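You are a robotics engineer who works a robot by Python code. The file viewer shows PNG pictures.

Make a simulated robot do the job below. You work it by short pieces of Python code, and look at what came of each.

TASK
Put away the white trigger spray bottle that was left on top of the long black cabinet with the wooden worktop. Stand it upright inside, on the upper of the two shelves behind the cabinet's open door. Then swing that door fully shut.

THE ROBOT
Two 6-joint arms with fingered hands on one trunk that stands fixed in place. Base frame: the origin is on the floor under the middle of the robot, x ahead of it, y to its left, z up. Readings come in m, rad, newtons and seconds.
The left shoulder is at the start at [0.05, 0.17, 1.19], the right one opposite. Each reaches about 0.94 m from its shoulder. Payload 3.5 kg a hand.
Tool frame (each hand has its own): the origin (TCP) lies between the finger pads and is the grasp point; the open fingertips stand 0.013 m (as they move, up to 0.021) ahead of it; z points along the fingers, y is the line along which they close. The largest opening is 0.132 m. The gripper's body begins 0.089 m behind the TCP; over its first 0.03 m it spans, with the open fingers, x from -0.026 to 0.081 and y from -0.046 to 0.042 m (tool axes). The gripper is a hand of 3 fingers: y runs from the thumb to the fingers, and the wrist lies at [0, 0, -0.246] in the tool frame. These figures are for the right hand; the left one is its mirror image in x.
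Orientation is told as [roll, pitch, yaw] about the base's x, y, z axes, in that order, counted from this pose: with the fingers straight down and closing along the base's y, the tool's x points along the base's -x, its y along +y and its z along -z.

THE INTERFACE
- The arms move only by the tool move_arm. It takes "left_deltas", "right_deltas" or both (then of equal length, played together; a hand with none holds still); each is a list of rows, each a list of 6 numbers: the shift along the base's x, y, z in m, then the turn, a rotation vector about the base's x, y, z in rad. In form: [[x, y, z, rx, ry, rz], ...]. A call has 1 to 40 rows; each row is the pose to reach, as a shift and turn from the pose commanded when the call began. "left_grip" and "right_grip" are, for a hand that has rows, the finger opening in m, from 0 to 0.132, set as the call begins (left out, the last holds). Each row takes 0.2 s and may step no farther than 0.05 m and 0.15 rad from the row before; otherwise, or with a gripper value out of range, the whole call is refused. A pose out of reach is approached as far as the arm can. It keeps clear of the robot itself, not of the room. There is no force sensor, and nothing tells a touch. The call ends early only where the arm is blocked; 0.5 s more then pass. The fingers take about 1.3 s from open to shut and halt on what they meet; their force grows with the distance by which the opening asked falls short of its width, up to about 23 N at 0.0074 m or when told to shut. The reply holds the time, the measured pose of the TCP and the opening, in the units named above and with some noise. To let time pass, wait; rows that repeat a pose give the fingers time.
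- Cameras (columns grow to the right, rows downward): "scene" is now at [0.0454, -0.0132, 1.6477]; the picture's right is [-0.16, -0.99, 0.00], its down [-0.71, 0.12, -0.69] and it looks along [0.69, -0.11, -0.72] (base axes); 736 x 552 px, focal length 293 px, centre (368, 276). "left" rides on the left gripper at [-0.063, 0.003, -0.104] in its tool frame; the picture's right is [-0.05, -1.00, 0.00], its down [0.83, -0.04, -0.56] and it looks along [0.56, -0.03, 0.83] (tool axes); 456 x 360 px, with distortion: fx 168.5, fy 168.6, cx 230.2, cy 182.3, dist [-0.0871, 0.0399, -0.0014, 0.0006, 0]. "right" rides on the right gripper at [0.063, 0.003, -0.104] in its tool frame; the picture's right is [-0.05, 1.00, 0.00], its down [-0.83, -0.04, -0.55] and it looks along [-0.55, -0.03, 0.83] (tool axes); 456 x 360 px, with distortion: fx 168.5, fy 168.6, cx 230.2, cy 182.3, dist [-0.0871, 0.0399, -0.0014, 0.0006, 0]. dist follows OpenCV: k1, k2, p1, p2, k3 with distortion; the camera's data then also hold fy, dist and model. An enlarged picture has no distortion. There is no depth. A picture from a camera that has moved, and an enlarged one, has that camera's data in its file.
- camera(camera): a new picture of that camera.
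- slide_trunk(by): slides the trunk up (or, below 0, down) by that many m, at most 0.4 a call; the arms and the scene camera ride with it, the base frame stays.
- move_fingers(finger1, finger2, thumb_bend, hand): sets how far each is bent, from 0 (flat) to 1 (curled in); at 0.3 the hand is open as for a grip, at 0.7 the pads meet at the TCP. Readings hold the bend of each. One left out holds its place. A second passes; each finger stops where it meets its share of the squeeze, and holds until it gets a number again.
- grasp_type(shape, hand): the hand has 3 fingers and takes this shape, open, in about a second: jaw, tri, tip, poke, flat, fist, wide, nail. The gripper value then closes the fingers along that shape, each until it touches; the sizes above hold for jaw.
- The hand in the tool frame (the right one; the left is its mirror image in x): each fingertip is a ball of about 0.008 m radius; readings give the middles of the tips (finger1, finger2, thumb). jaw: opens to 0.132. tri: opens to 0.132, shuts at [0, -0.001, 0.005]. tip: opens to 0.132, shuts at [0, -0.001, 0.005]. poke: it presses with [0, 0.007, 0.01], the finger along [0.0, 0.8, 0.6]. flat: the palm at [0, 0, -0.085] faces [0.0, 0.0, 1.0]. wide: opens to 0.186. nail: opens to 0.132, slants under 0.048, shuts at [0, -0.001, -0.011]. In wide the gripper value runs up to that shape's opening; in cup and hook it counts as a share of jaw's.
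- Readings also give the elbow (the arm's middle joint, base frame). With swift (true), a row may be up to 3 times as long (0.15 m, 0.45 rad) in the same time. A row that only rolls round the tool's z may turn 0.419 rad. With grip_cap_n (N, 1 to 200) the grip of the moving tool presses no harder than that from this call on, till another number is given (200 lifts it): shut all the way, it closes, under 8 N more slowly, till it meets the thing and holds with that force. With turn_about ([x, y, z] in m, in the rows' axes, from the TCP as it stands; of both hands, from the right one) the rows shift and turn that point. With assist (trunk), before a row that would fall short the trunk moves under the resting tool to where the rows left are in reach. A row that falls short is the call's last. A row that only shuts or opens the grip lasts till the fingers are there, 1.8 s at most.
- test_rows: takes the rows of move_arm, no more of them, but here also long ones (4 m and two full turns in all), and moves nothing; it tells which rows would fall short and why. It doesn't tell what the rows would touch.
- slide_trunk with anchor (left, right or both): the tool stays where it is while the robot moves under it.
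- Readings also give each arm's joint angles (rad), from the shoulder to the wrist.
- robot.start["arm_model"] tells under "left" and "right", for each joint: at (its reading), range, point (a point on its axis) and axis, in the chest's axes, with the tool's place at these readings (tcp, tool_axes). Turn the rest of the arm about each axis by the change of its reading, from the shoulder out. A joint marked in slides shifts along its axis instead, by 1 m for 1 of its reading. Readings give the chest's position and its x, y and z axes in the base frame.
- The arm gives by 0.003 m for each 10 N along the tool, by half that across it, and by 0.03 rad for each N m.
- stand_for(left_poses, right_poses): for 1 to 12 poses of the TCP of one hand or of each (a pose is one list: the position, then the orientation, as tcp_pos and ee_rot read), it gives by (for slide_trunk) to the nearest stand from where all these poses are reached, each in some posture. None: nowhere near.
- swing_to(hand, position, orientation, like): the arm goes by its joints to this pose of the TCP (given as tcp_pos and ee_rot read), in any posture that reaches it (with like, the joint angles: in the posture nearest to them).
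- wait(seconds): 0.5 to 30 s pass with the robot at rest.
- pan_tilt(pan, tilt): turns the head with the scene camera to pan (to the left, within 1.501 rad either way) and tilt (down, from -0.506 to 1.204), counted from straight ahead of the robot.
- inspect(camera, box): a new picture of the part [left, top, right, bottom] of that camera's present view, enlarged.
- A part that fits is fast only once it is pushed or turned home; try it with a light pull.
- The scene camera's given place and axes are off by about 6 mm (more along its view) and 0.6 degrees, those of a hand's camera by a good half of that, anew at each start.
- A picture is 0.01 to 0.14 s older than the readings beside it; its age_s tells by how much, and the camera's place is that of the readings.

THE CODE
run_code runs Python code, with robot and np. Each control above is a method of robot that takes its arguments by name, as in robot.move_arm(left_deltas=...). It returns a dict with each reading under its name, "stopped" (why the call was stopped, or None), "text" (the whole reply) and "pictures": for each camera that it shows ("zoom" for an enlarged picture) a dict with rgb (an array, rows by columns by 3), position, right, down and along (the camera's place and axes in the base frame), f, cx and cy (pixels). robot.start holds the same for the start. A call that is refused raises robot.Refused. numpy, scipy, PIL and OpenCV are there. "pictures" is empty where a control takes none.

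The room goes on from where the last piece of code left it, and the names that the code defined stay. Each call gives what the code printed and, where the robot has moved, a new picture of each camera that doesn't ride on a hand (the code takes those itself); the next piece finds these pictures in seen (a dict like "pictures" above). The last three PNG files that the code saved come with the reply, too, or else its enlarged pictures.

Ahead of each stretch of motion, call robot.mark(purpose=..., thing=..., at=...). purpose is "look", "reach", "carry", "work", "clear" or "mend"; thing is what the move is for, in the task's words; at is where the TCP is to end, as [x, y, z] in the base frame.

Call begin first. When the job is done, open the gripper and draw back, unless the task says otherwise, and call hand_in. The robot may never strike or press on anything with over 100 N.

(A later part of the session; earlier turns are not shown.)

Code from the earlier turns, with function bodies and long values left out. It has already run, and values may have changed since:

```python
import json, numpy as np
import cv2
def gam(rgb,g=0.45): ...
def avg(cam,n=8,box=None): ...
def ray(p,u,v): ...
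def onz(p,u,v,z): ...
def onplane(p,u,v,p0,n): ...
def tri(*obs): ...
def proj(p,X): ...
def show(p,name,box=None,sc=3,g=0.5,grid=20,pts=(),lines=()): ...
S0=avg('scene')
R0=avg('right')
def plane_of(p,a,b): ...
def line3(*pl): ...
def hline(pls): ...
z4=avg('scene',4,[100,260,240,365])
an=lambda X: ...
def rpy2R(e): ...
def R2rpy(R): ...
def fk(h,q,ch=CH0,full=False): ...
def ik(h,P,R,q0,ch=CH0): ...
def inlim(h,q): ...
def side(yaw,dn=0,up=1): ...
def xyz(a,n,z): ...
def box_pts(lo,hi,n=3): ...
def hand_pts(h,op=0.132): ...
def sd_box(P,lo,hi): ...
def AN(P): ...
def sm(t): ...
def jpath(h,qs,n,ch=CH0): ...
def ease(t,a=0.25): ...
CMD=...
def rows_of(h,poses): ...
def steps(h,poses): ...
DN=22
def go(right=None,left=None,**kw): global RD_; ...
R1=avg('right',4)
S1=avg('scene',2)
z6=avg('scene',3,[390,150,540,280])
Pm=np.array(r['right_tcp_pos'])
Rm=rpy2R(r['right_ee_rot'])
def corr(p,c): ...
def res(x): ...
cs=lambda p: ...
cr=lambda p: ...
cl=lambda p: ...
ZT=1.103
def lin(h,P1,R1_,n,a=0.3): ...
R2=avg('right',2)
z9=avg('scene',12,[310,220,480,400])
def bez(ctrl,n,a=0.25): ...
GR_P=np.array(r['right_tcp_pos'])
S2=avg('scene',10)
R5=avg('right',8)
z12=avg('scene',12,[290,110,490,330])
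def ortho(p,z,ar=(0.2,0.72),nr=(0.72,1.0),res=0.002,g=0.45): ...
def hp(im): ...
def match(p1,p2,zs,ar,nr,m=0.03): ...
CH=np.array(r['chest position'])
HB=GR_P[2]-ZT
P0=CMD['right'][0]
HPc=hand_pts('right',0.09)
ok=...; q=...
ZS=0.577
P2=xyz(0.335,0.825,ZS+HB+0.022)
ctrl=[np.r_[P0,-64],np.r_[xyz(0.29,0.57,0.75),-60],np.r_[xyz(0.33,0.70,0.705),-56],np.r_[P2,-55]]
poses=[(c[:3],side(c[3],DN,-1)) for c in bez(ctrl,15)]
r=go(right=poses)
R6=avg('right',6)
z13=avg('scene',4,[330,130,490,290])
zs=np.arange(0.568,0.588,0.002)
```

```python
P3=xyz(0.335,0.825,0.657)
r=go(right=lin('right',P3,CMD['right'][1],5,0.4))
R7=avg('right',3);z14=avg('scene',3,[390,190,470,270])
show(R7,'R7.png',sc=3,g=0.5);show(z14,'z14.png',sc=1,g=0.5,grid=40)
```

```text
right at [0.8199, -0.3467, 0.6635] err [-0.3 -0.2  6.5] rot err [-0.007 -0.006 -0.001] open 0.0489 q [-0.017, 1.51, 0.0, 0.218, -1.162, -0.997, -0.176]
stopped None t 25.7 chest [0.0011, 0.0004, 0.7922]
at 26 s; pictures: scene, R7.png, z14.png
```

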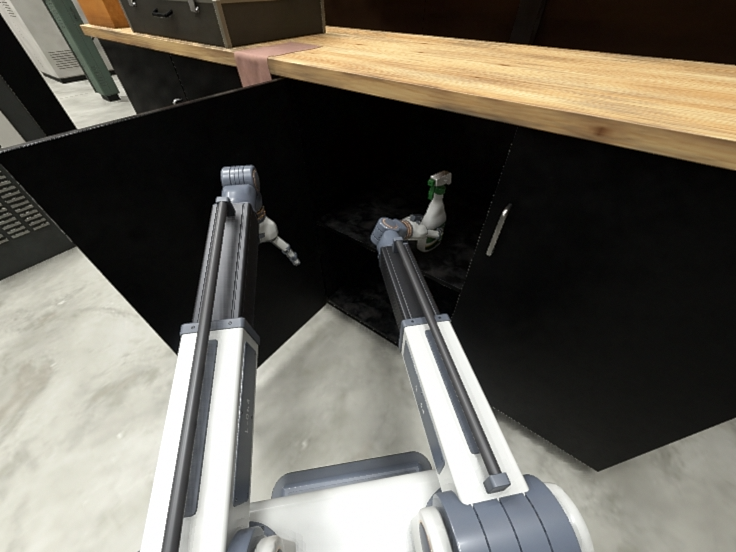

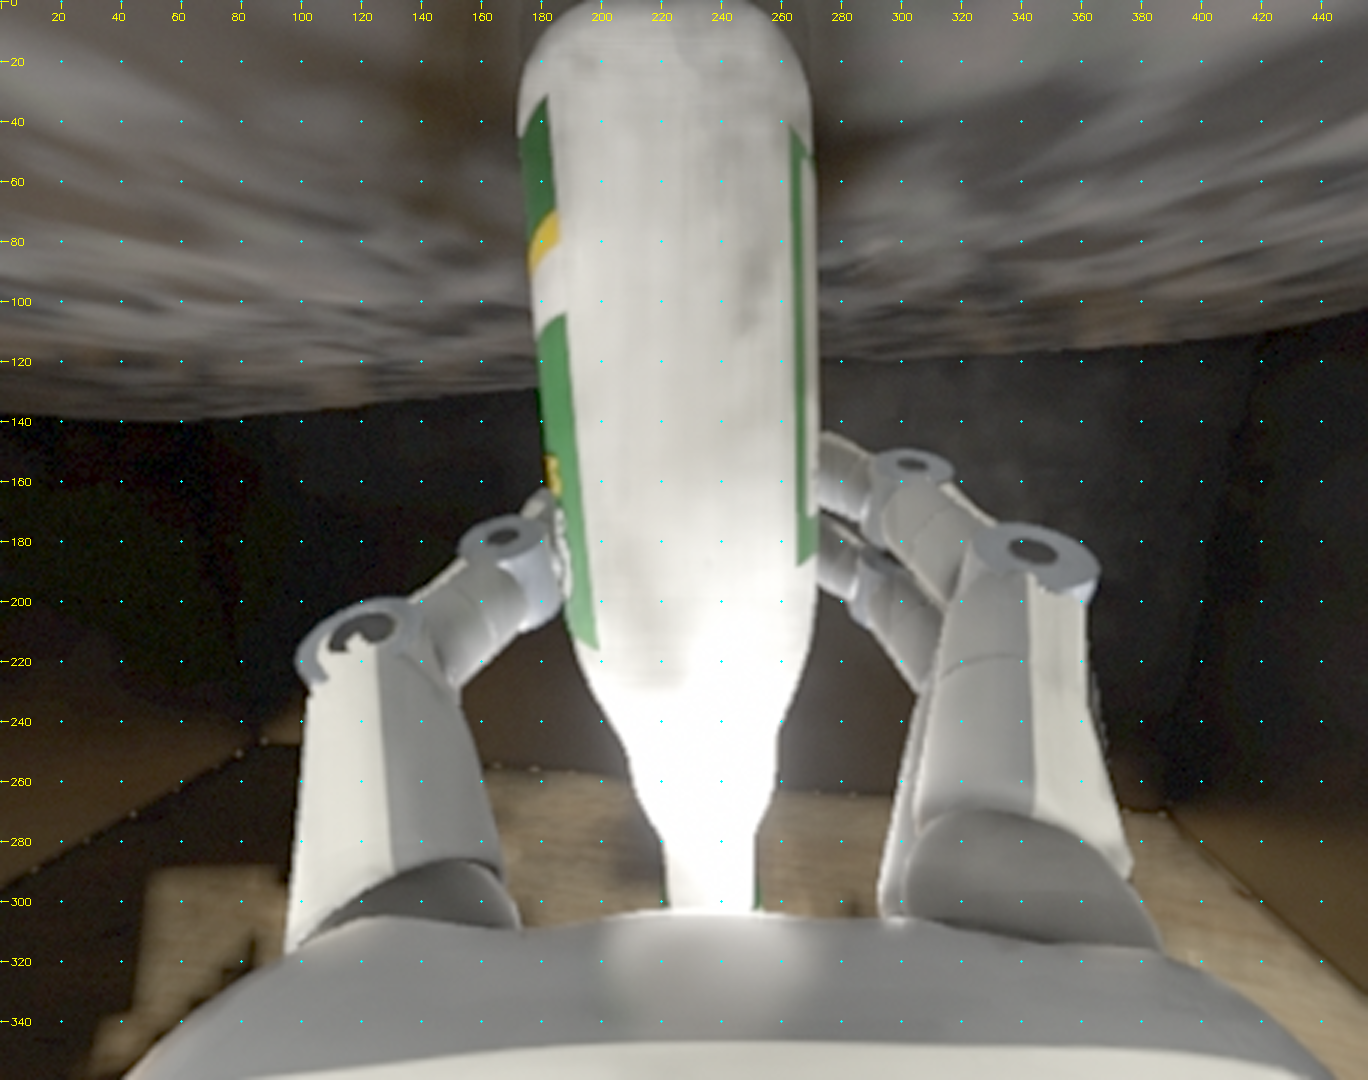

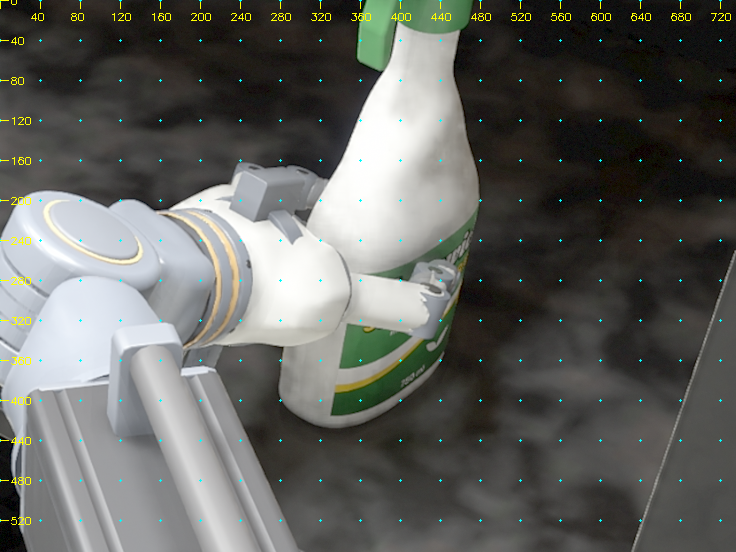

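```python
z15=avg('scene',6,[0,110,100,185]);show(z15,'z15.png',sc=1,g=0.5,grid=40)
print('door top inner',)
X,d=line3(plane_of(cs(z4),(201,277),(520,79)),plane_of(cs(S2),(5,151),(280,81)));print([an(X+d*t) for t in (-0.3,0,0.3)])
for z in (1.05,1.06,1.07): print(z,an(onz(cs(z4),201,277,z)),an(onz(cs(z4),188,265,z)),an(onz(cs(z4),520,79,z)),an(onz(cs(z4),525,56,z)))
print('machine',onz(cs(S0),145,268,0),onz(cs(S0),30,330,0))
print('handle bottom',an(tri((cs(S1),454,342),(cs(z12),617,360))[0]),an(tri((cs(S0),454,342),(cs(z12),617,360))[0]))
print('right door edge',[an(X+d*t) for X,d in [line3(plane_of(cs(z12),(689,40),(514,548)),plane_of(cr(R0),(5,73),(160,75)))] for t in (-0.1,-0.5,0.5,1)])
def arm_pts(h,q,ch,op):
    P,R,pts=fk(h,q,ch,True);S,Wr=pts[1],pts[5]
    return S,Wr,hand_pts(h,op)@R.T+P
def segd(P,a,b):
    t=np.clip((P-a)@(b-a)/((b-a)@(b-a)),0,1);return np.linalg.norm(P-a-t[:,None]*(b-a),axis=1)
qL=np.array(r['left_joint angles']);qR=np.array(r['right_joint angles'])
Ps=CMD['right'][0]
zt=side(-55,0,-1)[:,2]
Pb=Ps-0.115*zt+[0,0,0.025]
q1=ik('right',Ps+[0,0,0.004],side(-55,DN,-1),qR,CH)
qa=ik('right',Ps-0.06*zt+[0,0,0.014],side(-55,DN,-1),qR,CH)
qb=ik('right',Ps-0.125*zt+[0,0,0.025],side(-55,DN,-1),qR,CH)
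qc=ik('right',xyz(0.30,0.565,0.68),side(-68,DN+2,-1),qR,CH)
qe=np.array([0.68,1.47,0,0.012,-1.05,-1.88,-0.15])
qd=np.array([0.12,1.49,0,0.014,-1.08,-1.76,-0.12])
print(qa,qb,qc)
qs=jpath('right',[q1,qa,qb,qc,qd,qe],26,CH)
rposes=[fk('right',q,CH) for q in qs]
SL,WL,HLp=arm_pts('left',qL,CH,0.132)
BOT=xyz(0.335,0.825,0)+0.011*zt
for q,(P,R) in zip(qs,rposes):
    S,Wr,Hh=arm_pts('right',q,CH,0.11);W=AN(Hh);A=AN(np.linspace(S,Wr,15))
    rd=min(sd_box(W,[-0.5,0.68,0.05],[0.135,0.71,1.07]).min(),sd_box(A,[-0.5,0.68,0.05],[0.135,0.71,1.07]).min()-0.055)
    hd=min(sd_box(W,[0.09,0.64,0.77],[0.12,0.7,0.91]).min(),sd_box(A,[0.09,0.64,0.77],[0.12,0.7,0.91]).min()-0.055)
    lf=min(segd(Hh,SL,WL).min()-0.055,np.linalg.norm(Hh[:,None]-HLp[None],axis=2).min(),segd(HLp,S,Wr).min()-0.055)
    print(an(P),q,inlim('right',q),'rdoor %.3f handle %.3f shelf %.3f left %.3f sweep %.3f'%(rd,hd,sd_box(W,[-0.5,0.70,0.55],[0.76,1.2,0.58]).min(),lf,min(np.linalg.norm(W[:,:2]-[0.76,0.69],axis=1).min(),np.linalg.norm(A[:,:2]-[0.76,0.69],axis=1).min()-0.055)-0.635))
print(steps('right',rposes))
```

```text
door top inner
[array([0.756, 0.306, 1.056]), array([0.756, 0.006, 1.057]), array([ 0.757, -0.294,  1.058])]
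1.05 [0.764 0.069 1.05 ] [0.777 0.069 1.05 ] [0.763 0.236 1.05 ] [0.777 0.248 1.05 ]
1.06 [0.752 0.069 1.06 ] [0.764 0.069 1.06 ] [0.751 0.233 1.06 ] [0.764 0.244 1.06 ]
1.07 [0.74  0.069 1.07 ] [0.752 0.068 1.07 ] [0.738 0.229 1.07 ] [0.752 0.241 1.07 ]
machine [2.004 1.491 0.   ] [1.489 2.023 0.   ]
handle bottom [0.107 0.65  0.782] [0.107 0.65  0.782]
right door edge [array([ 0.145,  0.687, -0.097]), array([ 0.144,  0.689, -0.497]), array([0.146, 0.683, 0.503]), array([0.147, 0.681, 1.003])]
[-0.098  1.523  0.     0.188 -1.16  -1.079 -0.158] [-0.196  1.539  0.     0.159 -1.167 -1.175 -0.132] [-0.381  1.547  0.     0.094 -1.152 -1.558  0.021]
[0.336 0.821 0.662] [-0.021  1.51   0.     0.218 -1.152 -1.004 -0.181] True rdoor 0.157 handle 0.154 shelf 0.036 left 0.178 sweep -0.294
[0.338 0.81  0.663] [-0.036  1.512  0.     0.212 -1.154 -1.019 -0.176] True rdoor 0.153 handle 0.161 shelf 0.038 left 0.170 sweep -0.293
[0.341 0.792 0.666] [-0.061  1.516  0.     0.202 -1.156 -1.043 -0.168] True rdoor 0.148 handle 0.173 shelf 0.044 left 0.155 sweep -0.291
[0.345 0.768 0.671] [-0.096  1.522  0.     0.189 -1.159 -1.077 -0.159] True rdoor 0.145 handle 0.180 shelf 0.061 left 0.136 sweep -0.287
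[0.351 0.737 0.677] [-0.142  1.53   0.     0.174 -1.164 -1.119 -0.149] True rdoor 0.145 handle 0.176 shelf 0.067 left 0.116 sweep -0.297
[0.357 0.699 0.682] [-0.2    1.54   0.     0.158 -1.167 -1.18  -0.13 ] True rdoor 0.145 handle 0.177 shelf 0.073 left 0.098 sweep -0.306
[0.355 0.653 0.685] [-0.271  1.547  0.     0.139 -1.167 -1.279 -0.091] True rdoor 0.143 handle 0.173 shelf 0.079 left 0.090 sweep -0.302
[0.341 0.609 0.684] [-0.334  1.549  0.     0.12  -1.163 -1.397 -0.04 ] True rdoor 0.143 handle 0.162 shelf 0.097 left 0.088 sweep -0.281
[0.315 0.575 0.681] [-0.374  1.548  0.     0.102 -1.156 -1.512  0.006] True rdoor 0.146 handle 0.153 shelf 0.116 left 0.076 sweep -0.249
[0.279 0.557 0.678] [-0.378  1.544  0.     0.085 -1.147 -1.606  0.032] True rdoor 0.146 handle 0.144 shelf 0.123 left 0.082 sweep -0.210
[0.236 0.554 0.674] [-0.343  1.537  0.     0.069 -1.136 -1.671  0.033] True rdoor 0.142 handle 0.134 shelf 0.119 left 0.106 sweep -0.172
[0.188 0.559 0.668] [-0.277  1.528  0.     0.054 -1.124 -1.712  0.015] True rdoor 0.109 handle 0.130 shelf 0.106 left 0.143 sweep -0.163
[0.135 0.568 0.663] [-0.188  1.518  0.     0.041 -1.112 -1.736 -0.015] True rdoor 0.054 handle 0.116 shelf 0.091 left 0.171 sweep -0.150
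[0.081 0.577 0.657] [-0.085  1.507  0.     0.03  -1.1   -1.749 -0.053] True rdoor 0.029 handle 0.095 shelf 0.076 left 0.207 sweep -0.133
[0.026 0.583 0.652] [ 0.023  1.498  0.     0.02  -1.089 -1.755 -0.09 ] True rdoor 0.021 handle 0.079 shelf 0.067 left 0.252 sweep -0.113
[-0.025  0.584  0.647] [ 0.13   1.489  0.     0.013 -1.079 -1.761 -0.123] True rdoor 0.018 handle 0.063 shelf 0.062 left 0.297 sweep -0.087
[-0.07   0.58   0.644] [ 0.229  1.483  0.     0.009 -1.071 -1.77  -0.146] True rdoor 0.021 handle 0.059 shelf 0.064 left 0.333 sweep -0.059
[-0.11   0.574  0.642] [ 0.319  1.478  0.     0.006 -1.065 -1.784 -0.159] True rdoor 0.028 handle 0.048 shelf 0.068 left 0.365 sweep -0.031
[-0.146  0.565  0.641] [ 0.402  1.475  0.     0.006 -1.061 -1.8   -0.166] True rdoor 0.038 handle 0.039 shelf 0.074 left 0.395 sweep -0.002
[-0.177  0.554  0.64 ] [ 0.479  1.473  0.     0.006 -1.057 -1.819 -0.166] True rdoor 0.050 handle 0.031 shelf 0.083 left 0.423 sweep 0.027
[-0.201  0.544  0.64 ] [ 0.542  1.471  0.     0.008 -1.054 -1.837 -0.163] True rdoor 0.053 handle 0.044 shelf 0.092 left 0.446 sweep 0.053
[-0.22   0.536  0.64 ] [ 0.593  1.471  0.     0.009 -1.053 -1.852 -0.159] True rdoor 0.046 handle 0.059 shelf 0.102 left 0.464 sweep 0.074
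[-0.234  0.528  0.64 ] [ 0.631  1.47   0.     0.01  -1.051 -1.864 -0.155] True rdoor 0.040 handle 0.072 shelf 0.110 left 0.479 sweep 0.091
[-0.244  0.523  0.64 ] [ 0.658  1.47   0.     0.011 -1.051 -1.873 -0.152] True rdoor 0.037 handle 0.081 shelf 0.116 left 0.488 sweep 0.103
[-0.249  0.52   0.64 ] [ 0.675  1.47   0.     0.012 -1.05  -1.878 -0.151] True rdoor 0.035 handle 0.086 shelf 0.119 left 0.494 sweep 0.110
[-0.251  0.519  0.641] [ 0.68   1.47   0.     0.012 -1.05  -1.88  -0.15 ] True rdoor 0.035 handle 0.088 shelf 0.120 left 0.496 sweep 0.113
(np.float64(0.05550517489794072), 0.11142470852309154)
at 26 s; pictures: z15.png
```

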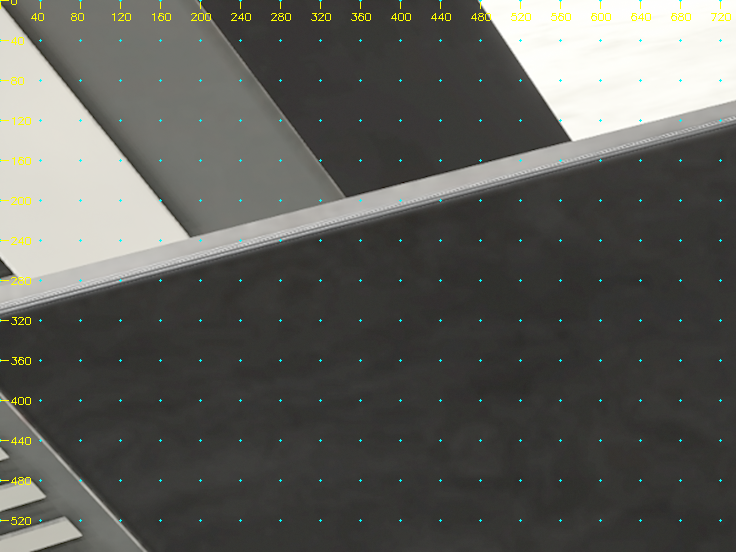

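```python
qc=ik('right',xyz(0.30,0.555,0.665),side(-70,DN+5,-1),qR,CH)
qd=np.array([0.05,1.33,0,0.016,-1.0,-1.90,-0.10])
qe=np.array([0.60,1.22,0,0.012,-0.92,-1.92,-0.18])
qs=jpath('right',[q1,qa,qb,qc,qd,qe],30,CH)
rposes=[fk('right',q,CH) for q in qs]
for q,(P,R) in zip(qs,rposes):
    S,Wr,Hh=arm_pts('right',q,CH,0.10);W=AN(Hh);A=AN(np.linspace(S,Wr,15))
    rd=min(sd_box(W,[-0.5,0.68,0.05],[0.147,0.71,1.07]).min(),sd_box(A,[-0.5,0.68,0.05],[0.147,0.71,1.07]).min()-0.055)
    hd=min(sd_box(W,[0.09,0.64,0.77],[0.12,0.7,0.91]).min(),sd_box(A,[0.09,0.64,0.77],[0.12,0.7,0.91]).min()-0.055)
    lf=min(segd(Hh,SL,WL).min()-0.055,np.linalg.norm(Hh[:,None]-HLp[None],axis=2).min(),segd(HLp,S,Wr).min()-0.055)
    print(an(P),q,inlim('right',q),'rdoor %.3f handle %.3f shelf %.3f left %.3f sweep %.3f'%(rd,hd,sd_box(W,[-0.5,0.70,0.55],[0.76,1.2,0.58]).min(),lf,min(np.linalg.norm(W[:,:2]-[0.76,0.69],axis=1).min(),np.linalg.norm(A[:,:2]-[0.76,0.69],axis=1).min()-0.055)-0.635))
print(steps('right',rposes));print(robot.test_rows(right_deltas=rows_of('right',rposes))['text'])
```

```text
[0.336 0.822 0.661] [-0.02   1.51   0.     0.219 -1.152 -1.003 -0.181] True rdoor 0.150 handle 0.153 shelf 0.036 left 0.178 sweep -0.294
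[0.337 0.814 0.663] [-0.031  1.512  0.     0.214 -1.153 -1.014 -0.177] True rdoor 0.148 handle 0.159 shelf 0.037 left 0.172 sweep -0.294
[0.34  0.8   0.665] [-0.05   1.515  0.     0.207 -1.155 -1.033 -0.171] True rdoor 0.144 handle 0.167 shelf 0.040 left 0.162 sweep -0.292
[0.343 0.781 0.668] [-0.077  1.519  0.     0.196 -1.157 -1.058 -0.164] True rdoor 0.139 handle 0.180 shelf 0.051 left 0.146 sweep -0.290
[0.347 0.757 0.673] [-0.111  1.525  0.     0.184 -1.161 -1.09  -0.155] True rdoor 0.138 handle 0.183 shelf 0.063 left 0.129 sweep -0.286
[0.353 0.729 0.678] [-0.154  1.532  0.     0.171 -1.166 -1.13  -0.146] True rdoor 0.138 handle 0.180 shelf 0.068 left 0.112 sweep -0.295
[0.357 0.696 0.683] [-0.206  1.541  0.     0.156 -1.167 -1.187 -0.128] True rdoor 0.138 handle 0.181 shelf 0.073 left 0.097 sweep -0.301
[0.356 0.656 0.684] [-0.267  1.548  0.     0.141 -1.158 -1.273 -0.09 ] True rdoor 0.137 handle 0.179 shelf 0.078 left 0.089 sweep -0.299
[0.347 0.617 0.681] [-0.323  1.552  0.     0.127 -1.142 -1.376 -0.042] True rdoor 0.138 handle 0.173 shelf 0.092 left 0.090 sweep -0.285
[0.329 0.582 0.675] [-0.366  1.55   0.     0.113 -1.121 -1.484  0.006] True rdoor 0.143 handle 0.168 shelf 0.109 left 0.078 sweep -0.260
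[0.302 0.557 0.666] [-0.387  1.541  0.     0.099 -1.1   -1.584  0.043] True rdoor 0.150 handle 0.166 shelf 0.122 left 0.077 sweep -0.228
[0.268 0.541 0.655] [-0.382  1.525  0.     0.086 -1.081 -1.668  0.06 ] True rdoor 0.155 handle 0.165 shelf 0.127 left 0.090 sweep -0.190
[0.227 0.534 0.643] [-0.351  1.501  0.     0.072 -1.064 -1.736  0.058] True rdoor 0.146 handle 0.165 shelf 0.123 left 0.116 sweep -0.173
[0.183 0.532 0.631] [-0.3    1.472  0.     0.059 -1.049 -1.789  0.042] True rdoor 0.107 handle 0.172 shelf 0.114 left 0.134 sweep -0.164
[0.136 0.532 0.619] [-0.233  1.44   0.     0.047 -1.037 -1.829  0.016] True rdoor 0.081 handle 0.165 shelf 0.105 left 0.152 sweep -0.156
[0.088 0.531 0.608] [-0.156  1.406  0.     0.036 -1.025 -1.859 -0.017] True rdoor 0.078 handle 0.162 shelf 0.099 left 0.182 sweep -0.145
[0.042 0.529 0.598] [-0.072  1.373  0.     0.027 -1.014 -1.88  -0.053] True rdoor 0.079 handle 0.150 shelf 0.099 left 0.216 sweep -0.127
[-0.001  0.524  0.589] [ 0.014  1.342  0.     0.019 -1.004 -1.895 -0.087] True rdoor 0.084 handle 0.144 shelf 0.104 left 0.254 sweep -0.104
[-0.039  0.518  0.581] [ 0.097  1.315  0.     0.013 -0.994 -1.906 -0.116] True rdoor 0.092 handle 0.138 shelf 0.112 left 0.291 sweep -0.080
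[-0.073  0.51   0.574] [ 0.176  1.293  0.     0.009 -0.984 -1.914 -0.138] True rdoor 0.100 handle 0.122 shelf 0.120 left 0.326 sweep -0.058
[-0.102  0.503  0.568] [ 0.25   1.275  0.     0.007 -0.974 -1.919 -0.154] True rdoor 0.110 handle 0.113 shelf 0.130 left 0.358 sweep -0.036
[-0.127  0.495  0.563] [ 0.321  1.26   0.     0.006 -0.964 -1.922 -0.165] True rdoor 0.099 handle 0.105 shelf 0.137 left 0.386 sweep -0.014
[-0.15   0.488  0.558] [ 0.388  1.248  0.     0.006 -0.954 -1.923 -0.172] True rdoor 0.086 handle 0.103 shelf 0.136 left 0.410 sweep 0.008
[-0.168  0.482  0.553] [ 0.446  1.24   0.     0.007 -0.945 -1.923 -0.176] True rdoor 0.076 handle 0.101 shelf 0.129 left 0.431 sweep 0.028
[-0.183  0.476  0.55 ] [ 0.493  1.233  0.     0.008 -0.937 -1.923 -0.178] True rdoor 0.069 handle 0.104 shelf 0.124 left 0.448 sweep 0.044
[-0.195  0.472  0.547] [ 0.532  1.228  0.     0.01  -0.931 -1.922 -0.179] True rdoor 0.063 handle 0.111 shelf 0.120 left 0.461 sweep 0.059
[-0.203  0.468  0.544] [ 0.562  1.225  0.     0.011 -0.926 -1.921 -0.18 ] True rdoor 0.060 handle 0.117 shelf 0.116 left 0.471 sweep 0.070
[-0.21   0.465  0.543] [ 0.583  1.222  0.     0.011 -0.923 -1.92  -0.18 ] True rdoor 0.057 handle 0.123 shelf 0.114 left 0.479 sweep 0.078
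[-0.213  0.464  0.542] [ 0.596  1.221  0.     0.012 -0.921 -1.92  -0.18 ] True rdoor 0.056 handle 0.126 shelf 0.112 left 0.483 sweep 0.083
[-0.214  0.463  0.541] [ 0.6    1.22   0.     0.012 -0.92  -1.92  -0.18 ] True rdoor 0.055 handle 0.127 shelf 0.111 left 0.485 sweep 0.084
(np.float64(0.0488259095744888), 0.11930606228883893)
every row is in reach
right fingertips at the last pose, as now bent (base frame): [[0.189, -0.491, 0.51], [0.188, -0.51, 0.525], [0.154, -0.463, 0.56]]
at 26 s; pictures: scene
```

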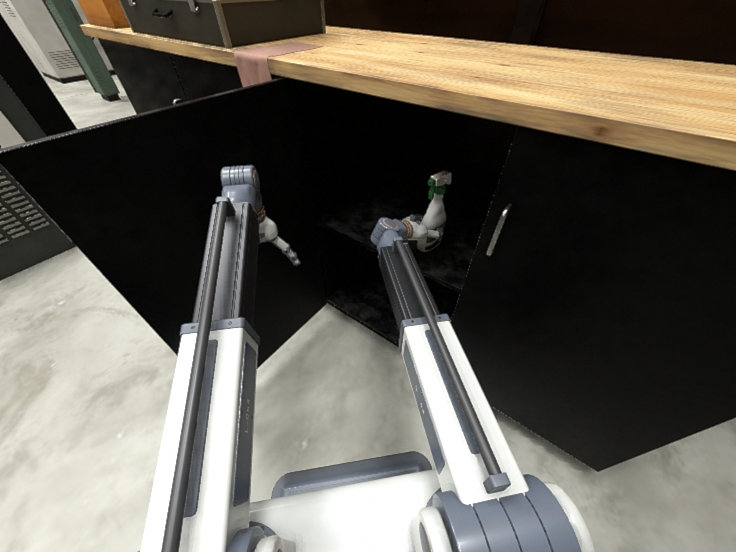

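```python
qs=jpath('right',[q1,qa,qb,qc,qd,qe],31,CH)
rposes=[fk('right',q,CH) for q in qs]
robot.mark(purpose='clear',thing='white trigger spray bottle',at=[float(v) for v in rposes[-1][0]])
r=go(right=[CMD['right']],right_grip=0.10)
R8=avg('right',1);z16=avg('scene',2,[380,160,490,270])
show(R8,'R8.png',sc=2,g=0.5);show(z16,'z16.png',sc=1,g=0.5,grid=40)
```

```text
right at [0.8193, -0.3488, 0.6577] err [-0.9 -2.3  0.7] rot err [-0.001 -0.004  0.002] open 0.098 q [-0.016, 1.504, 0.0, 0.218, -1.157, -0.993, -0.173]
stopped None t 27.3 chest [0.0014, 0.0003, 0.7919]
at 27 s; pictures: scene, R8.png, z16.png
```

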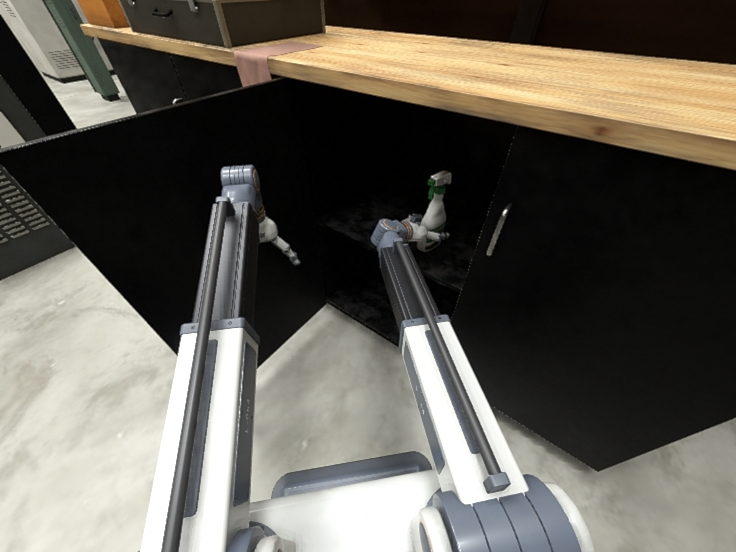

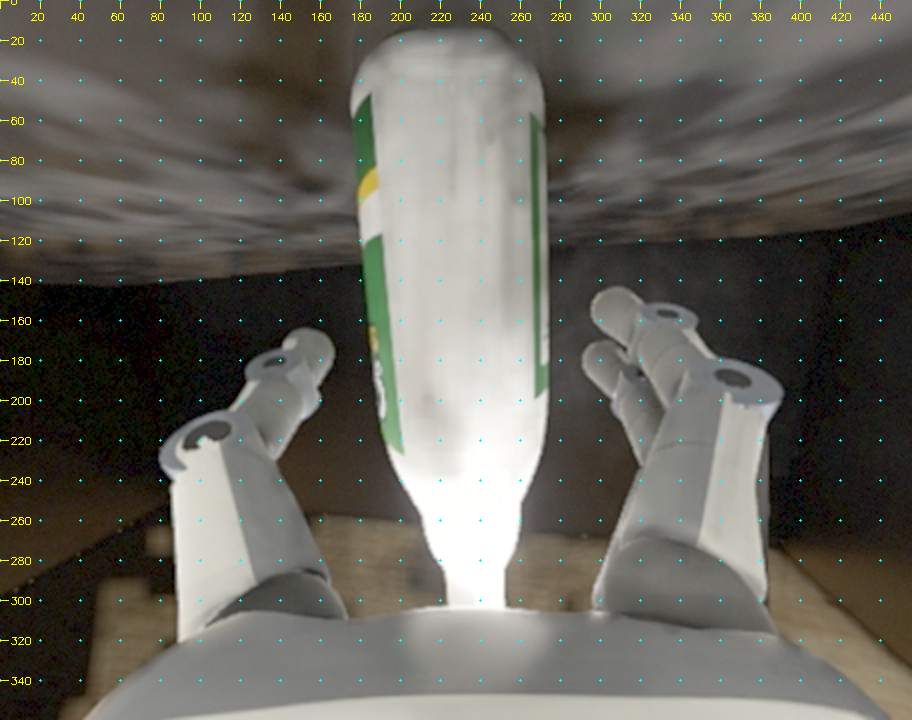

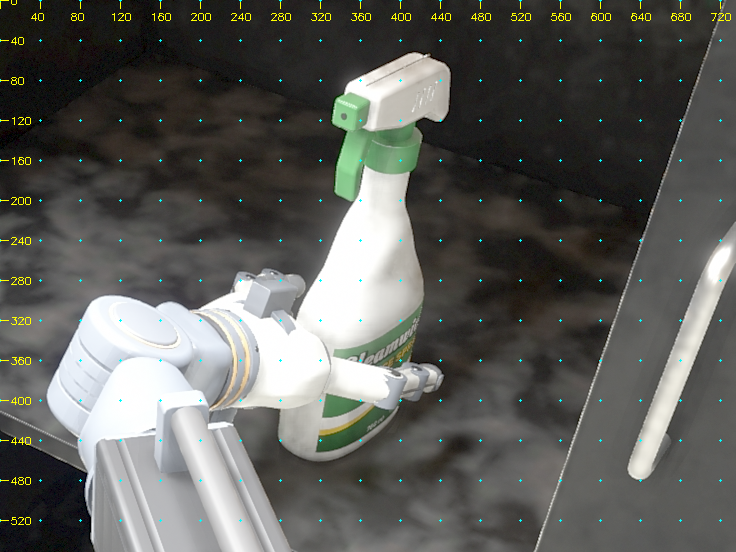

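```python
r=go(right=rposes)
z17=avg('scene',6,[310,110,530,390]);show(z17,'z17.png',sc=2,g=0.5,grid=40)
```

```text
right at [0.175, -0.4808, 0.5416] err [-0.8 -1.7  0.2] rot err [-0.004 -0.002  0.004] open 0.098 q [0.602, 1.22, 0.0, 0.01, -0.923, -1.913, -0.18]
stopped None t 34.5 chest [0.0011, 0.0, 0.7919]
at 35 s; pictures: scene, z17.png
```

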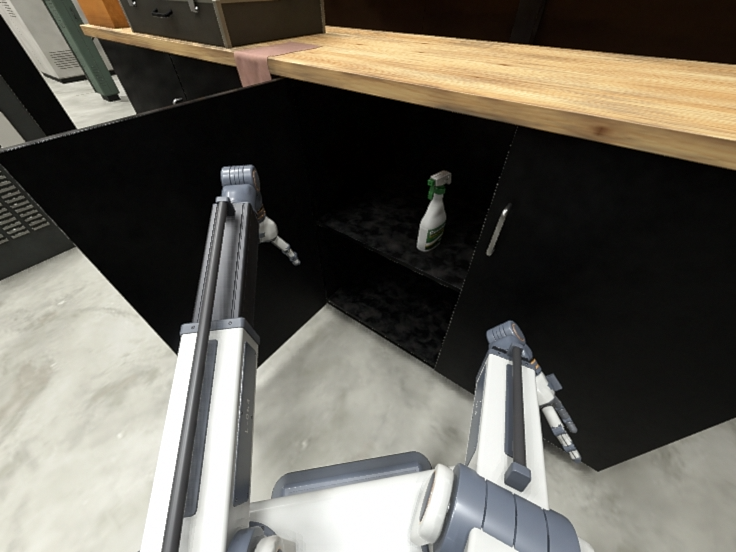

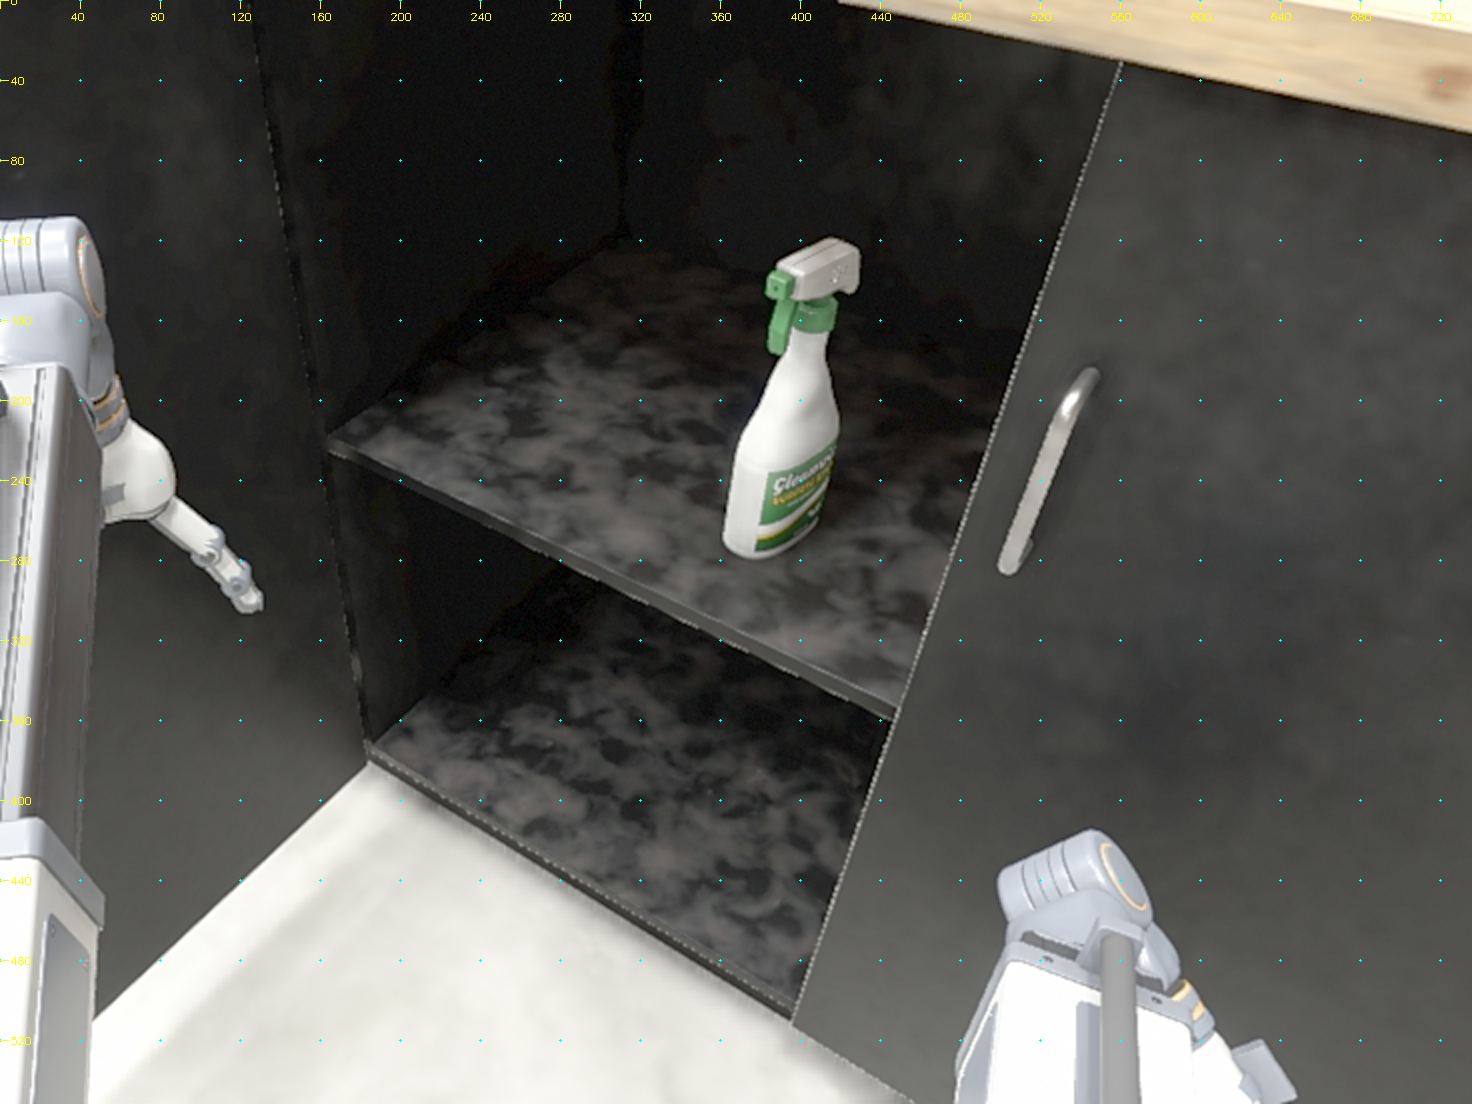

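```python
HG=np.array([0.7665,0.6875]);TO=0.0045;LD=0.618;ZP=0.63;DL=20
def lpose(a,n,dirdeg,z=ZP,dn=DL):
    y=np.radians(45-dirdeg);d=np.radians(dn)
    zt=np.array([np.cos(y)*np.cos(d),np.sin(y)*np.cos(d),-np.sin(d)])
    yt=np.array([0,0,-1.]);yt-=zt*(yt@zt);yt/=np.linalg.norm(yt)
    return xyz(a,n,z),np.c_[np.cross(yt,zt),yt,zt]
def door_local(W,th):
    t=np.radians(th);u=np.array([-np.cos(t),-np.sin(t)]);m=np.array([np.sin(t),-np.cos(t)])
    D=W[:,:2]-HG;return np.c_[D@u,D@m-TO,W[:,2]]
def door_clr(W,th):
    Lc=door_local(W,th)
    return sd_box(Lc,[0,-0.018,0.06],[LD,0,1.06]).min(),sd_box(Lc,[0.56,0,0.77],[0.595,0.042,0.91]).min()
from scipy.interpolate import PchipInterpolator
hdir=PchipInterpolator([0,20,40,55,70,90],[104,127,134,127,114,97])
def push_pose(th,gap=0.0,r_=0.535):
    t=np.radians(th);u=np.array([-np.cos(t),-np.sin(t)]);m=np.array([np.sin(t),-np.cos(t)])
    hd=float(hdir(np.clip(th,0,90)));b=np.radians(hd-th)
    off=0.012*abs(np.cos(b))+0.005*np.sin(b)+0.008
    C=HG+r_*u+(TO+off+gap)*m
    return lpose(C[0],C[1],hd)
qL=np.array(r['left_joint angles']);qRn=np.array(r['right_joint angles'])
SR,WR,HRp=arm_pts('right',qRn,CH,0.10)
Ppre,Rpre=push_pose(90,0.024)
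qpre=ik('left',Ppre,Rpre,[0.8,1.5,0,0.25,1.2,-1.6,1.57],CH);print('pre',an(Ppre),qpre,inlim('left',qpre))
q=qpre
for th in range(90,-1,-5):
    P,R=push_pose(th);q=ik('left',P,R,q,CH);S,Wr,Hh=arm_pts('left',q,CH,0.0)
    A=AN(np.linspace(S,Wr,20));body=AN(Hh[(Hh-P)@R[:,2]<-0.07])
    print(th,an(P),q,inlim('left',q),'arm',np.array(door_clr(A,th))-0.055,'body',np.array(door_clr(body,th)),'right %.2f'%segd(Hh,SR,WR).min())
qv1=np.array([0.22,1.70,0,0.06,0.1,-1.75,1.57])
qv2=np.array([0.58,1.55,0,0.07,0.25,-1.65,1.57])
qv3=np.array([0.74,1.48,0,0.235,0.65,-1.55,1.55])
qs=jpath('left',[qL,qv1,qv2,qv3,qpre],25,CH)
lposes=[fk('left',q,CH) for q in qs]
for i,(q,(P,R)) in enumerate(zip(qs,lposes)):
    S,Wr,Hh=arm_pts('left',q,CH,0.132 if i<6 else 0.07)
    print(an(P),q,inlim('left',q),'arm',np.array(door_clr(AN(np.linspace(S,Wr,20)),90))-0.055,'hand',np.array(door_clr(AN(Hh),90)))
print(steps('left',lposes))
```

```text
pre [0.816 0.152 0.63 ] [ 0.774  1.457  0.     0.272  1.211 -1.636  1.426] True
90 [0.792 0.152 0.63 ] [ 0.774  1.453  0.     0.249  1.211 -1.634  1.422] True arm [0.093 0.123] body [0.003 0.065] right 0.84
85 [0.745 0.152 0.63 ] [ 0.77   1.448  0.     0.219  1.199 -1.696  1.393] True arm [0.092 0.119] body [0.014 0.064] right 0.79
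80 [0.699 0.156 0.63 ] [ 0.756  1.442  0.     0.19   1.188 -1.75   1.365] True arm [0.093 0.115] body [0.025 0.065] right 0.74
75 [0.652 0.164 0.63 ] [ 0.731  1.435  0.     0.161  1.176 -1.793  1.34 ] True arm [0.095 0.11 ] body [0.036 0.065] right 0.70
70 [0.607 0.176 0.63 ] [ 0.695  1.429  0.     0.133  1.166 -1.825  1.318] True arm [0.098 0.107] body [0.046 0.066] right 0.65
65 [0.562 0.193 0.63 ] [ 0.643  1.422  0.     0.108  1.157 -1.848  1.3  ] True arm [0.103 0.105] body [0.055 0.069] right 0.60
60 [0.518 0.213 0.63 ] [ 0.576  1.415  0.     0.087  1.151 -1.858  1.288] True arm [0.111 0.105] body [0.063 0.071] right 0.55
55 [0.477 0.237 0.63 ] [ 0.496  1.409  0.     0.067  1.154 -1.843  1.288] True arm [0.123 0.109] body [0.069 0.073] right 0.51
50 [0.438 0.265 0.63 ] [ 0.404  1.404  0.     0.051  1.162 -1.807  1.298] True arm [0.139 0.117] body [0.074 0.075] right 0.47
45 [0.401 0.297 0.63 ] [ 0.302  1.4    0.     0.042  1.175 -1.756  1.316] True arm [0.157 0.127] body [0.077 0.076] right 0.42
40 [0.368 0.33  0.63 ] [ 0.2    1.398  0.     0.035  1.193 -1.68   1.345] True arm [0.177 0.142] body [0.076 0.078] right 0.38
35 [0.339 0.365 0.63 ] [ 0.098  1.396  0.     0.03   1.215 -1.576  1.383] True arm [0.189 0.156] body [0.074 0.079] right 0.35
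30 [0.313 0.403 0.63 ] [-0.005  1.396  0.     0.03   1.235 -1.455  1.426] True arm [0.187 0.163] body [0.071 0.08 ] right 0.31
25 [0.29  0.443 0.63 ] [-0.106  1.398  0.     0.036  1.251 -1.326  1.473] True arm [0.185 0.167] body [0.067 0.082] right 0.28
20 [0.271 0.485 0.63 ] [-0.201  1.403  0.     0.048  1.26  -1.195  1.523] True arm [0.183 0.169] body [0.063 0.083] right 0.26
15 [0.255 0.529 0.63 ] [-0.29   1.408  0.     0.064  1.26  -1.053  1.58 ] True arm [0.181 0.17 ] body [0.061 0.083] right 0.23
10 [0.243 0.574 0.63 ] [-0.377  1.414  0.     0.081  1.247 -0.886  1.653] True arm [0.182 0.169] body [0.062 0.083] right 0.22
5 [0.235 0.62  0.63 ] [-0.461  1.42   0.     0.102  1.207 -0.703  1.754] True arm [0.183 0.168] body [0.064 0.082] right 0.23
0 [0.231 0.667 0.63 ] [-0.54   1.428  0.     0.129  1.108 -0.516  1.911] True arm [0.185 0.166] body [0.068 0.081] right 0.24
[0.602 0.359 0.688] [ 0.003  1.793  0.     0.226  0.002 -1.793  1.571] True arm [0.096 0.229] hand [0.073 0.215]
[0.598 0.349 0.683] [ 0.013  1.788  0.     0.215  0.007 -1.791  1.571] True arm [0.098 0.223] hand [0.076 0.212]
[0.591 0.332 0.676] [ 0.029  1.782  0.     0.198  0.016 -1.788  1.571] True arm [0.103 0.214] hand [0.081 0.209]
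[0.582 0.308 0.665] [ 0.052  1.772  0.     0.175  0.028 -1.784  1.571] True arm [0.11 0.2 ] hand [0.088 0.204]
[0.569 0.28  0.652] [ 0.082  1.759  0.     0.146  0.044 -1.778  1.571] True arm [0.119 0.186] hand [0.098 0.195]
[0.555 0.246 0.637] [ 0.122  1.741  0.     0.113  0.063 -1.769  1.571] True arm [0.129 0.175] hand [0.109 0.174]
[0.541 0.211 0.622] [ 0.173  1.72   0.     0.081  0.084 -1.759  1.57 ] True arm [0.137 0.167] hand [0.118 0.16 ]
[0.533 0.178 0.607] [ 0.232  1.695  0.     0.056  0.104 -1.748  1.57 ] True arm [0.141 0.162] hand [0.122 0.153]
[0.531 0.148 0.593] [ 0.299  1.667  0.     0.04   0.123 -1.734  1.569] True arm [0.138 0.156] hand [0.12  0.149]
[0.536 0.121 0.58 ] [ 0.371  1.637  0.     0.032  0.145 -1.718  1.569] True arm [0.129 0.147] hand [0.113 0.143]
[0.548 0.099 0.567] [ 0.443  1.607  0.     0.034  0.17  -1.699  1.568] True arm [0.115 0.134] hand [0.099 0.139]
[0.567 0.082 0.556] [ 0.512  1.578  0.     0.046  0.203 -1.678  1.569] True arm [0.096 0.119] hand [0.079 0.129]
[0.595 0.07  0.546] [ 0.574  1.553  0.     0.067  0.245 -1.653  1.57 ] True arm [0.077 0.103] hand [0.057 0.106]
[0.632 0.065 0.538] [ 0.625  1.531  0.     0.097  0.298 -1.625  1.572] True arm [0.058 0.086] hand [0.023 0.086]
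[0.675 0.066 0.532] [ 0.666  1.514  0.     0.134  0.364 -1.597  1.573] True arm [0.046 0.075] hand [0.   0.07]
[0.718 0.071 0.529] [ 0.698  1.5    0.     0.172  0.445 -1.572  1.571] True arm [0.048 0.075] hand [0.    0.078]
[0.758 0.08  0.53 ] [ 0.722  1.489  0.     0.207  0.541 -1.555  1.564] True arm [0.06  0.086] hand [-0.005  0.091]
[0.789 0.094 0.538] [ 0.74   1.48   0.     0.236  0.653 -1.55   1.549] True arm [0.072 0.097] hand [-0.008  0.102]
[0.807 0.11  0.552] [ 0.753  1.473  0.     0.254  0.782 -1.559  1.526] True arm [0.08  0.107] hand [0.01  0.099]
[0.814 0.125 0.571] [ 0.762  1.467  0.     0.264  0.906 -1.577  1.499] True arm [0.085 0.113] hand [0.017 0.091]
[0.816 0.136 0.59 ] [ 0.767  1.464  0.     0.268  1.014 -1.596  1.474] True arm [0.088 0.117] hand [0.018 0.085]
[0.816 0.144 0.607] [ 0.77   1.461  0.     0.271  1.099 -1.613  1.453] True arm [0.09  0.119] hand [0.018 0.077]
[0.816 0.149 0.62 ] [ 0.773  1.459  0.     0.272  1.161 -1.626  1.438] True arm [0.092 0.121] hand [0.017 0.071]
[0.816 0.152 0.627] [ 0.774  1.458  0.     0.272  1.198 -1.633  1.429] True arm [0.092 0.122] hand [0.016 0.068]
[0.816 0.152 0.63 ] [ 0.774  1.457  0.     0.272  1.211 -1.636  1.426] True arm [0.093 0.122] hand [0.016 0.067]
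(np.float64(0.044024966155950376), 0.12979542557685897)
at 35 s; pictures: none, as the robot has not moved
```

```python
def intool(p,P,R):
    q=dict(p);q['position']=R.T@(np.array(p['position'])-P)
    for k in ('right','down','along'):q[k]=R.T@np.array(p[k])
    return q
pa=intool(cs(z6),Pm,Rm);pb=intool(cs(z12),np.array([0.5474,-0.1957,0.818]),rpy2R([-0.009,-1.189,-1.105]));pc=intool(cs(z17),np.array(r['right_tcp_pos']),rpy2R(r['right_ee_rot']))
print('box',tri((pa,153,186),(pb,345,311),(pc,631,535)))
_hp=hand_pts
def hand_pts(h,op=0.132):
    E=box_pts([-0.056,-0.02,-0.13],[-0.026,0.02,-0.085])
    if h=='left':E[:,0]*=-1
    return np.vstack([_hp(h,op),E])
RP=0.553
Ppre,Rpre=push_pose(90,0.026,RP)
qpre=ik('left',Ppre,Rpre,qpre,CH);print('pre',an(Ppre),qpre,inlim('left',qpre))
q=qpre
for th in list(range(90,70,-2))+list(range(70,-1,-10)):
    P,R=push_pose(th,0,RP);q=ik('left',P,R,q,CH);S,Wr,Hh=arm_pts('left',q,CH,0.0)
    A=AN(np.linspace(S,Wr,20));body=AN(Hh[(Hh-P)@R[:,2]<-0.07])
    print(th,an(P),q,inlim('left',q),'arm',np.array(door_clr(A,th))-0.055,'body',np.array(door_clr(body,th)),'right %.2f'%segd(Hh,SR,WR).min())
qv1=np.array([0.24,1.70,0,0.075,0.15,-1.72,1.55])
qv2=np.array([0.66,1.56,0,0.075,0.45,-1.58,1.52])
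qv3=np.array([0.89,1.48,0,0.215,0.85,-1.55,1.47])
qs=jpath('left',[qL,qv1,qv2,qv3,qpre],26,CH)
lposes=[fk('left',q,CH) for q in qs]
for i,(q,(P,R)) in enumerate(zip(qs,lposes)):
    S,Wr,Hh=arm_pts('left',q,CH,0.132 if i<6 else 0.07)
    print(an(P),q,inlim('left',q),'arm',np.array(door_clr(AN(np.linspace(S,Wr,20)),90))-0.055,'hand',np.array(door_clr(AN(Hh),90)))
print(steps('left',lposes))
```

```text
box (array([-0.036,  0.001, -0.12 ]), [0.0005, 0.0004, 0.0004])
pre [0.818 0.134 0.63 ] [ 0.801  1.458  0.     0.275  1.207 -1.66   1.417] True
90 [0.792 0.134 0.63 ] [ 0.801  1.453  0.     0.249  1.207 -1.659  1.413] True arm [0.109 0.139] body [0.003 0.071] right 0.84
88 [0.772 0.134 0.63 ] [ 0.801  1.451  0.     0.236  1.202 -1.685  1.4  ] True arm [0.109 0.138] body [0.008 0.071] right 0.82
86 [0.753 0.134 0.63 ] [ 0.799  1.449  0.     0.224  1.197 -1.71   1.388] True arm [0.108 0.136] body [0.012 0.071] right 0.80
84 [0.734 0.135 0.63 ] [ 0.796  1.446  0.     0.212  1.192 -1.734  1.376] True arm [0.109 0.134] body [0.017 0.07 ] right 0.78
82 [0.715 0.136 0.63 ] [ 0.791  1.444  0.     0.199  1.187 -1.756  1.364] True arm [0.108 0.133] body [0.021 0.07 ] right 0.76
80 [0.696 0.138 0.63 ] [ 0.785  1.441  0.     0.187  1.182 -1.776  1.353] True arm [0.108 0.13 ] body [0.024 0.07 ] right 0.74
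78 [0.676 0.141 0.63 ] [ 0.777  1.438  0.     0.174  1.176 -1.795  1.342] True arm [0.108 0.128] body [0.027 0.07 ] right 0.72
76 [0.657 0.145 0.63 ] [ 0.767  1.436  0.     0.162  1.171 -1.812  1.331] True arm [0.109 0.126] body [0.03 0.07] right 0.71
74 [0.638 0.149 0.63 ] [ 0.755  1.433  0.     0.15   1.167 -1.827  1.322] True arm [0.109 0.124] body [0.033 0.071] right 0.69
72 [0.619 0.154 0.63 ] [ 0.741  1.43   0.     0.137  1.162 -1.84   1.312] True arm [0.109 0.122] body [0.037 0.071] right 0.67
70 [0.6   0.159 0.63 ] [ 0.725  1.427  0.     0.126  1.158 -1.851  1.304] True arm [0.111 0.12 ] body [0.04  0.071] right 0.65
60 [0.509 0.197 0.63 ] [ 0.603  1.412  0.     0.075  1.143 -1.881  1.273] True arm [0.121 0.115] body [0.061 0.072] right 0.55
50 [0.426 0.251 0.63 ] [ 0.423  1.398  0.     0.036  1.156 -1.822  1.285] True arm [0.145 0.124] body [0.074 0.075] right 0.46
40 [0.355 0.318 0.63 ] [ 0.204  1.391  0.     0.017  1.192 -1.682  1.336] True arm [0.179 0.144] body [0.076 0.077] right 0.37
30 [0.298 0.394 0.63 ] [-0.016  1.389  0.     0.013  1.238 -1.443  1.423] True arm [0.187 0.16 ] body [0.071 0.079] right 0.30
20 [0.254 0.479 0.63 ] [-0.225  1.397  0.     0.034  1.263 -1.171  1.525] True arm [0.183 0.162] body [0.063 0.08 ] right 0.24
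10 [0.226 0.571 0.63 ] [-0.408  1.411  0.     0.072  1.247 -0.856  1.662] True arm [0.182 0.162] body [0.062 0.08 ] right 0.21
0 [0.213 0.667 0.63 ] [-0.573  1.427  0.     0.125  1.088 -0.487  1.939] True arm [0.185 0.16 ] body [0.068 0.08 ] right 0.19
[0.603 0.36  0.688] [ 0.004  1.793  0.     0.226  0.002 -1.793  1.571] True arm [0.095 0.229] hand [0.072 0.215]
[0.6   0.35  0.684] [ 0.014  1.788  0.     0.218  0.009 -1.79   1.57 ] True arm [0.096 0.222] hand [0.073 0.212]
[0.596 0.335 0.676] [ 0.032  1.781  0.     0.203  0.02  -1.785  1.568] True arm [0.098 0.212] hand [0.076 0.208]
[0.59  0.314 0.666] [ 0.057  1.771  0.     0.184  0.035 -1.777  1.566] True arm [0.101 0.196] hand [0.08  0.203]
[0.582 0.289 0.654] [ 0.09   1.758  0.     0.159  0.056 -1.767  1.562] True arm [0.106 0.18 ] hand [0.085 0.191]
[0.572 0.259 0.641] [ 0.131  1.742  0.     0.131  0.081 -1.755  1.559] True arm [0.112 0.164] hand [0.092 0.166]
[0.561 0.228 0.627] [ 0.181  1.722  0.     0.102  0.113 -1.739  1.555] True arm [0.118 0.153] hand [0.099 0.146]
[0.553 0.2   0.614] [ 0.235  1.702  0.     0.077  0.147 -1.722  1.55 ] True arm [0.122 0.146] hand [0.104 0.137]
[0.549 0.177 0.603] [ 0.293  1.68   0.     0.059  0.184 -1.702  1.546] True arm [0.123 0.141] hand [0.105 0.134]
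[0.55  0.156 0.593] [ 0.356  1.658  0.     0.047  0.224 -1.681  1.542] True arm [0.119 0.137] hand [0.101 0.132]
[0.557 0.138 0.585] [ 0.421  1.636  0.     0.042  0.267 -1.659  1.538] True arm [0.112 0.13 ] hand [0.093 0.13 ]
[0.57  0.122 0.578] [ 0.488  1.614  0.     0.043  0.314 -1.636  1.534] True arm [0.101 0.123] hand [0.08  0.124]
[0.589 0.107 0.572] [ 0.556  1.592  0.     0.051  0.365 -1.613  1.529] True arm [0.091 0.117] hand [0.063 0.115]
[0.614 0.091 0.568] [ 0.625  1.57   0.     0.065  0.42  -1.591  1.523] True arm [0.086 0.114] hand [0.047 0.101]
[0.645 0.074 0.564] [ 0.693  1.55   0.     0.086  0.48  -1.57   1.517] True arm [0.088 0.117] hand [0.022 0.098]
[0.68  0.057 0.561] [ 0.759  1.532  0.     0.111  0.544 -1.552  1.51 ] True arm [0.1   0.129] hand [0.032 0.108]
[0.716 0.04  0.56 ] [ 0.816  1.515  0.     0.14   0.615 -1.539  1.501] True arm [0.121 0.148] hand [0.014 0.121]
[0.75  0.029 0.562] [ 0.86   1.5    0.     0.17   0.695 -1.534  1.491] True arm [0.143 0.169] hand [0.004 0.137]
[0.779 0.027 0.567] [ 0.885  1.487  0.     0.198  0.784 -1.539  1.479] True arm [0.158 0.185] hand [-0.005  0.144]
[0.8   0.04  0.576] [ 0.888  1.477  0.     0.222  0.883 -1.557  1.465] True arm [0.16  0.187] hand [0.007 0.136]
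[0.811 0.063 0.589] [ 0.872  1.47   0.     0.24   0.977 -1.583  1.452] True arm [0.151 0.178] hand [0.017 0.119]
[0.816 0.087 0.603] [ 0.85   1.465  0.     0.253  1.058 -1.608  1.44 ] True arm [0.138 0.166] hand [0.02  0.102]
[0.817 0.108 0.614] [ 0.83   1.462  0.     0.263  1.123 -1.631  1.43 ] True arm [0.126 0.154] hand [0.02  0.089]
[0.818 0.123 0.623] [ 0.814  1.46   0.     0.269  1.17  -1.647  1.423] True arm [0.117 0.145] hand [0.019 0.08 ]
[0.818 0.132 0.628] [ 0.804  1.458  0.     0.273  1.198 -1.657  1.419] True arm [0.111 0.139] hand [0.016 0.074]
[0.818 0.135 0.63 ] [ 0.801  1.458  0.     0.275  1.207 -1.66   1.417] True arm [0.109 0.138] hand [0.014 0.072]
(np.float64(0.03956090157201442), 0.10294215564672823)
at 35 s; pictures: none, as the robot has not moved
```

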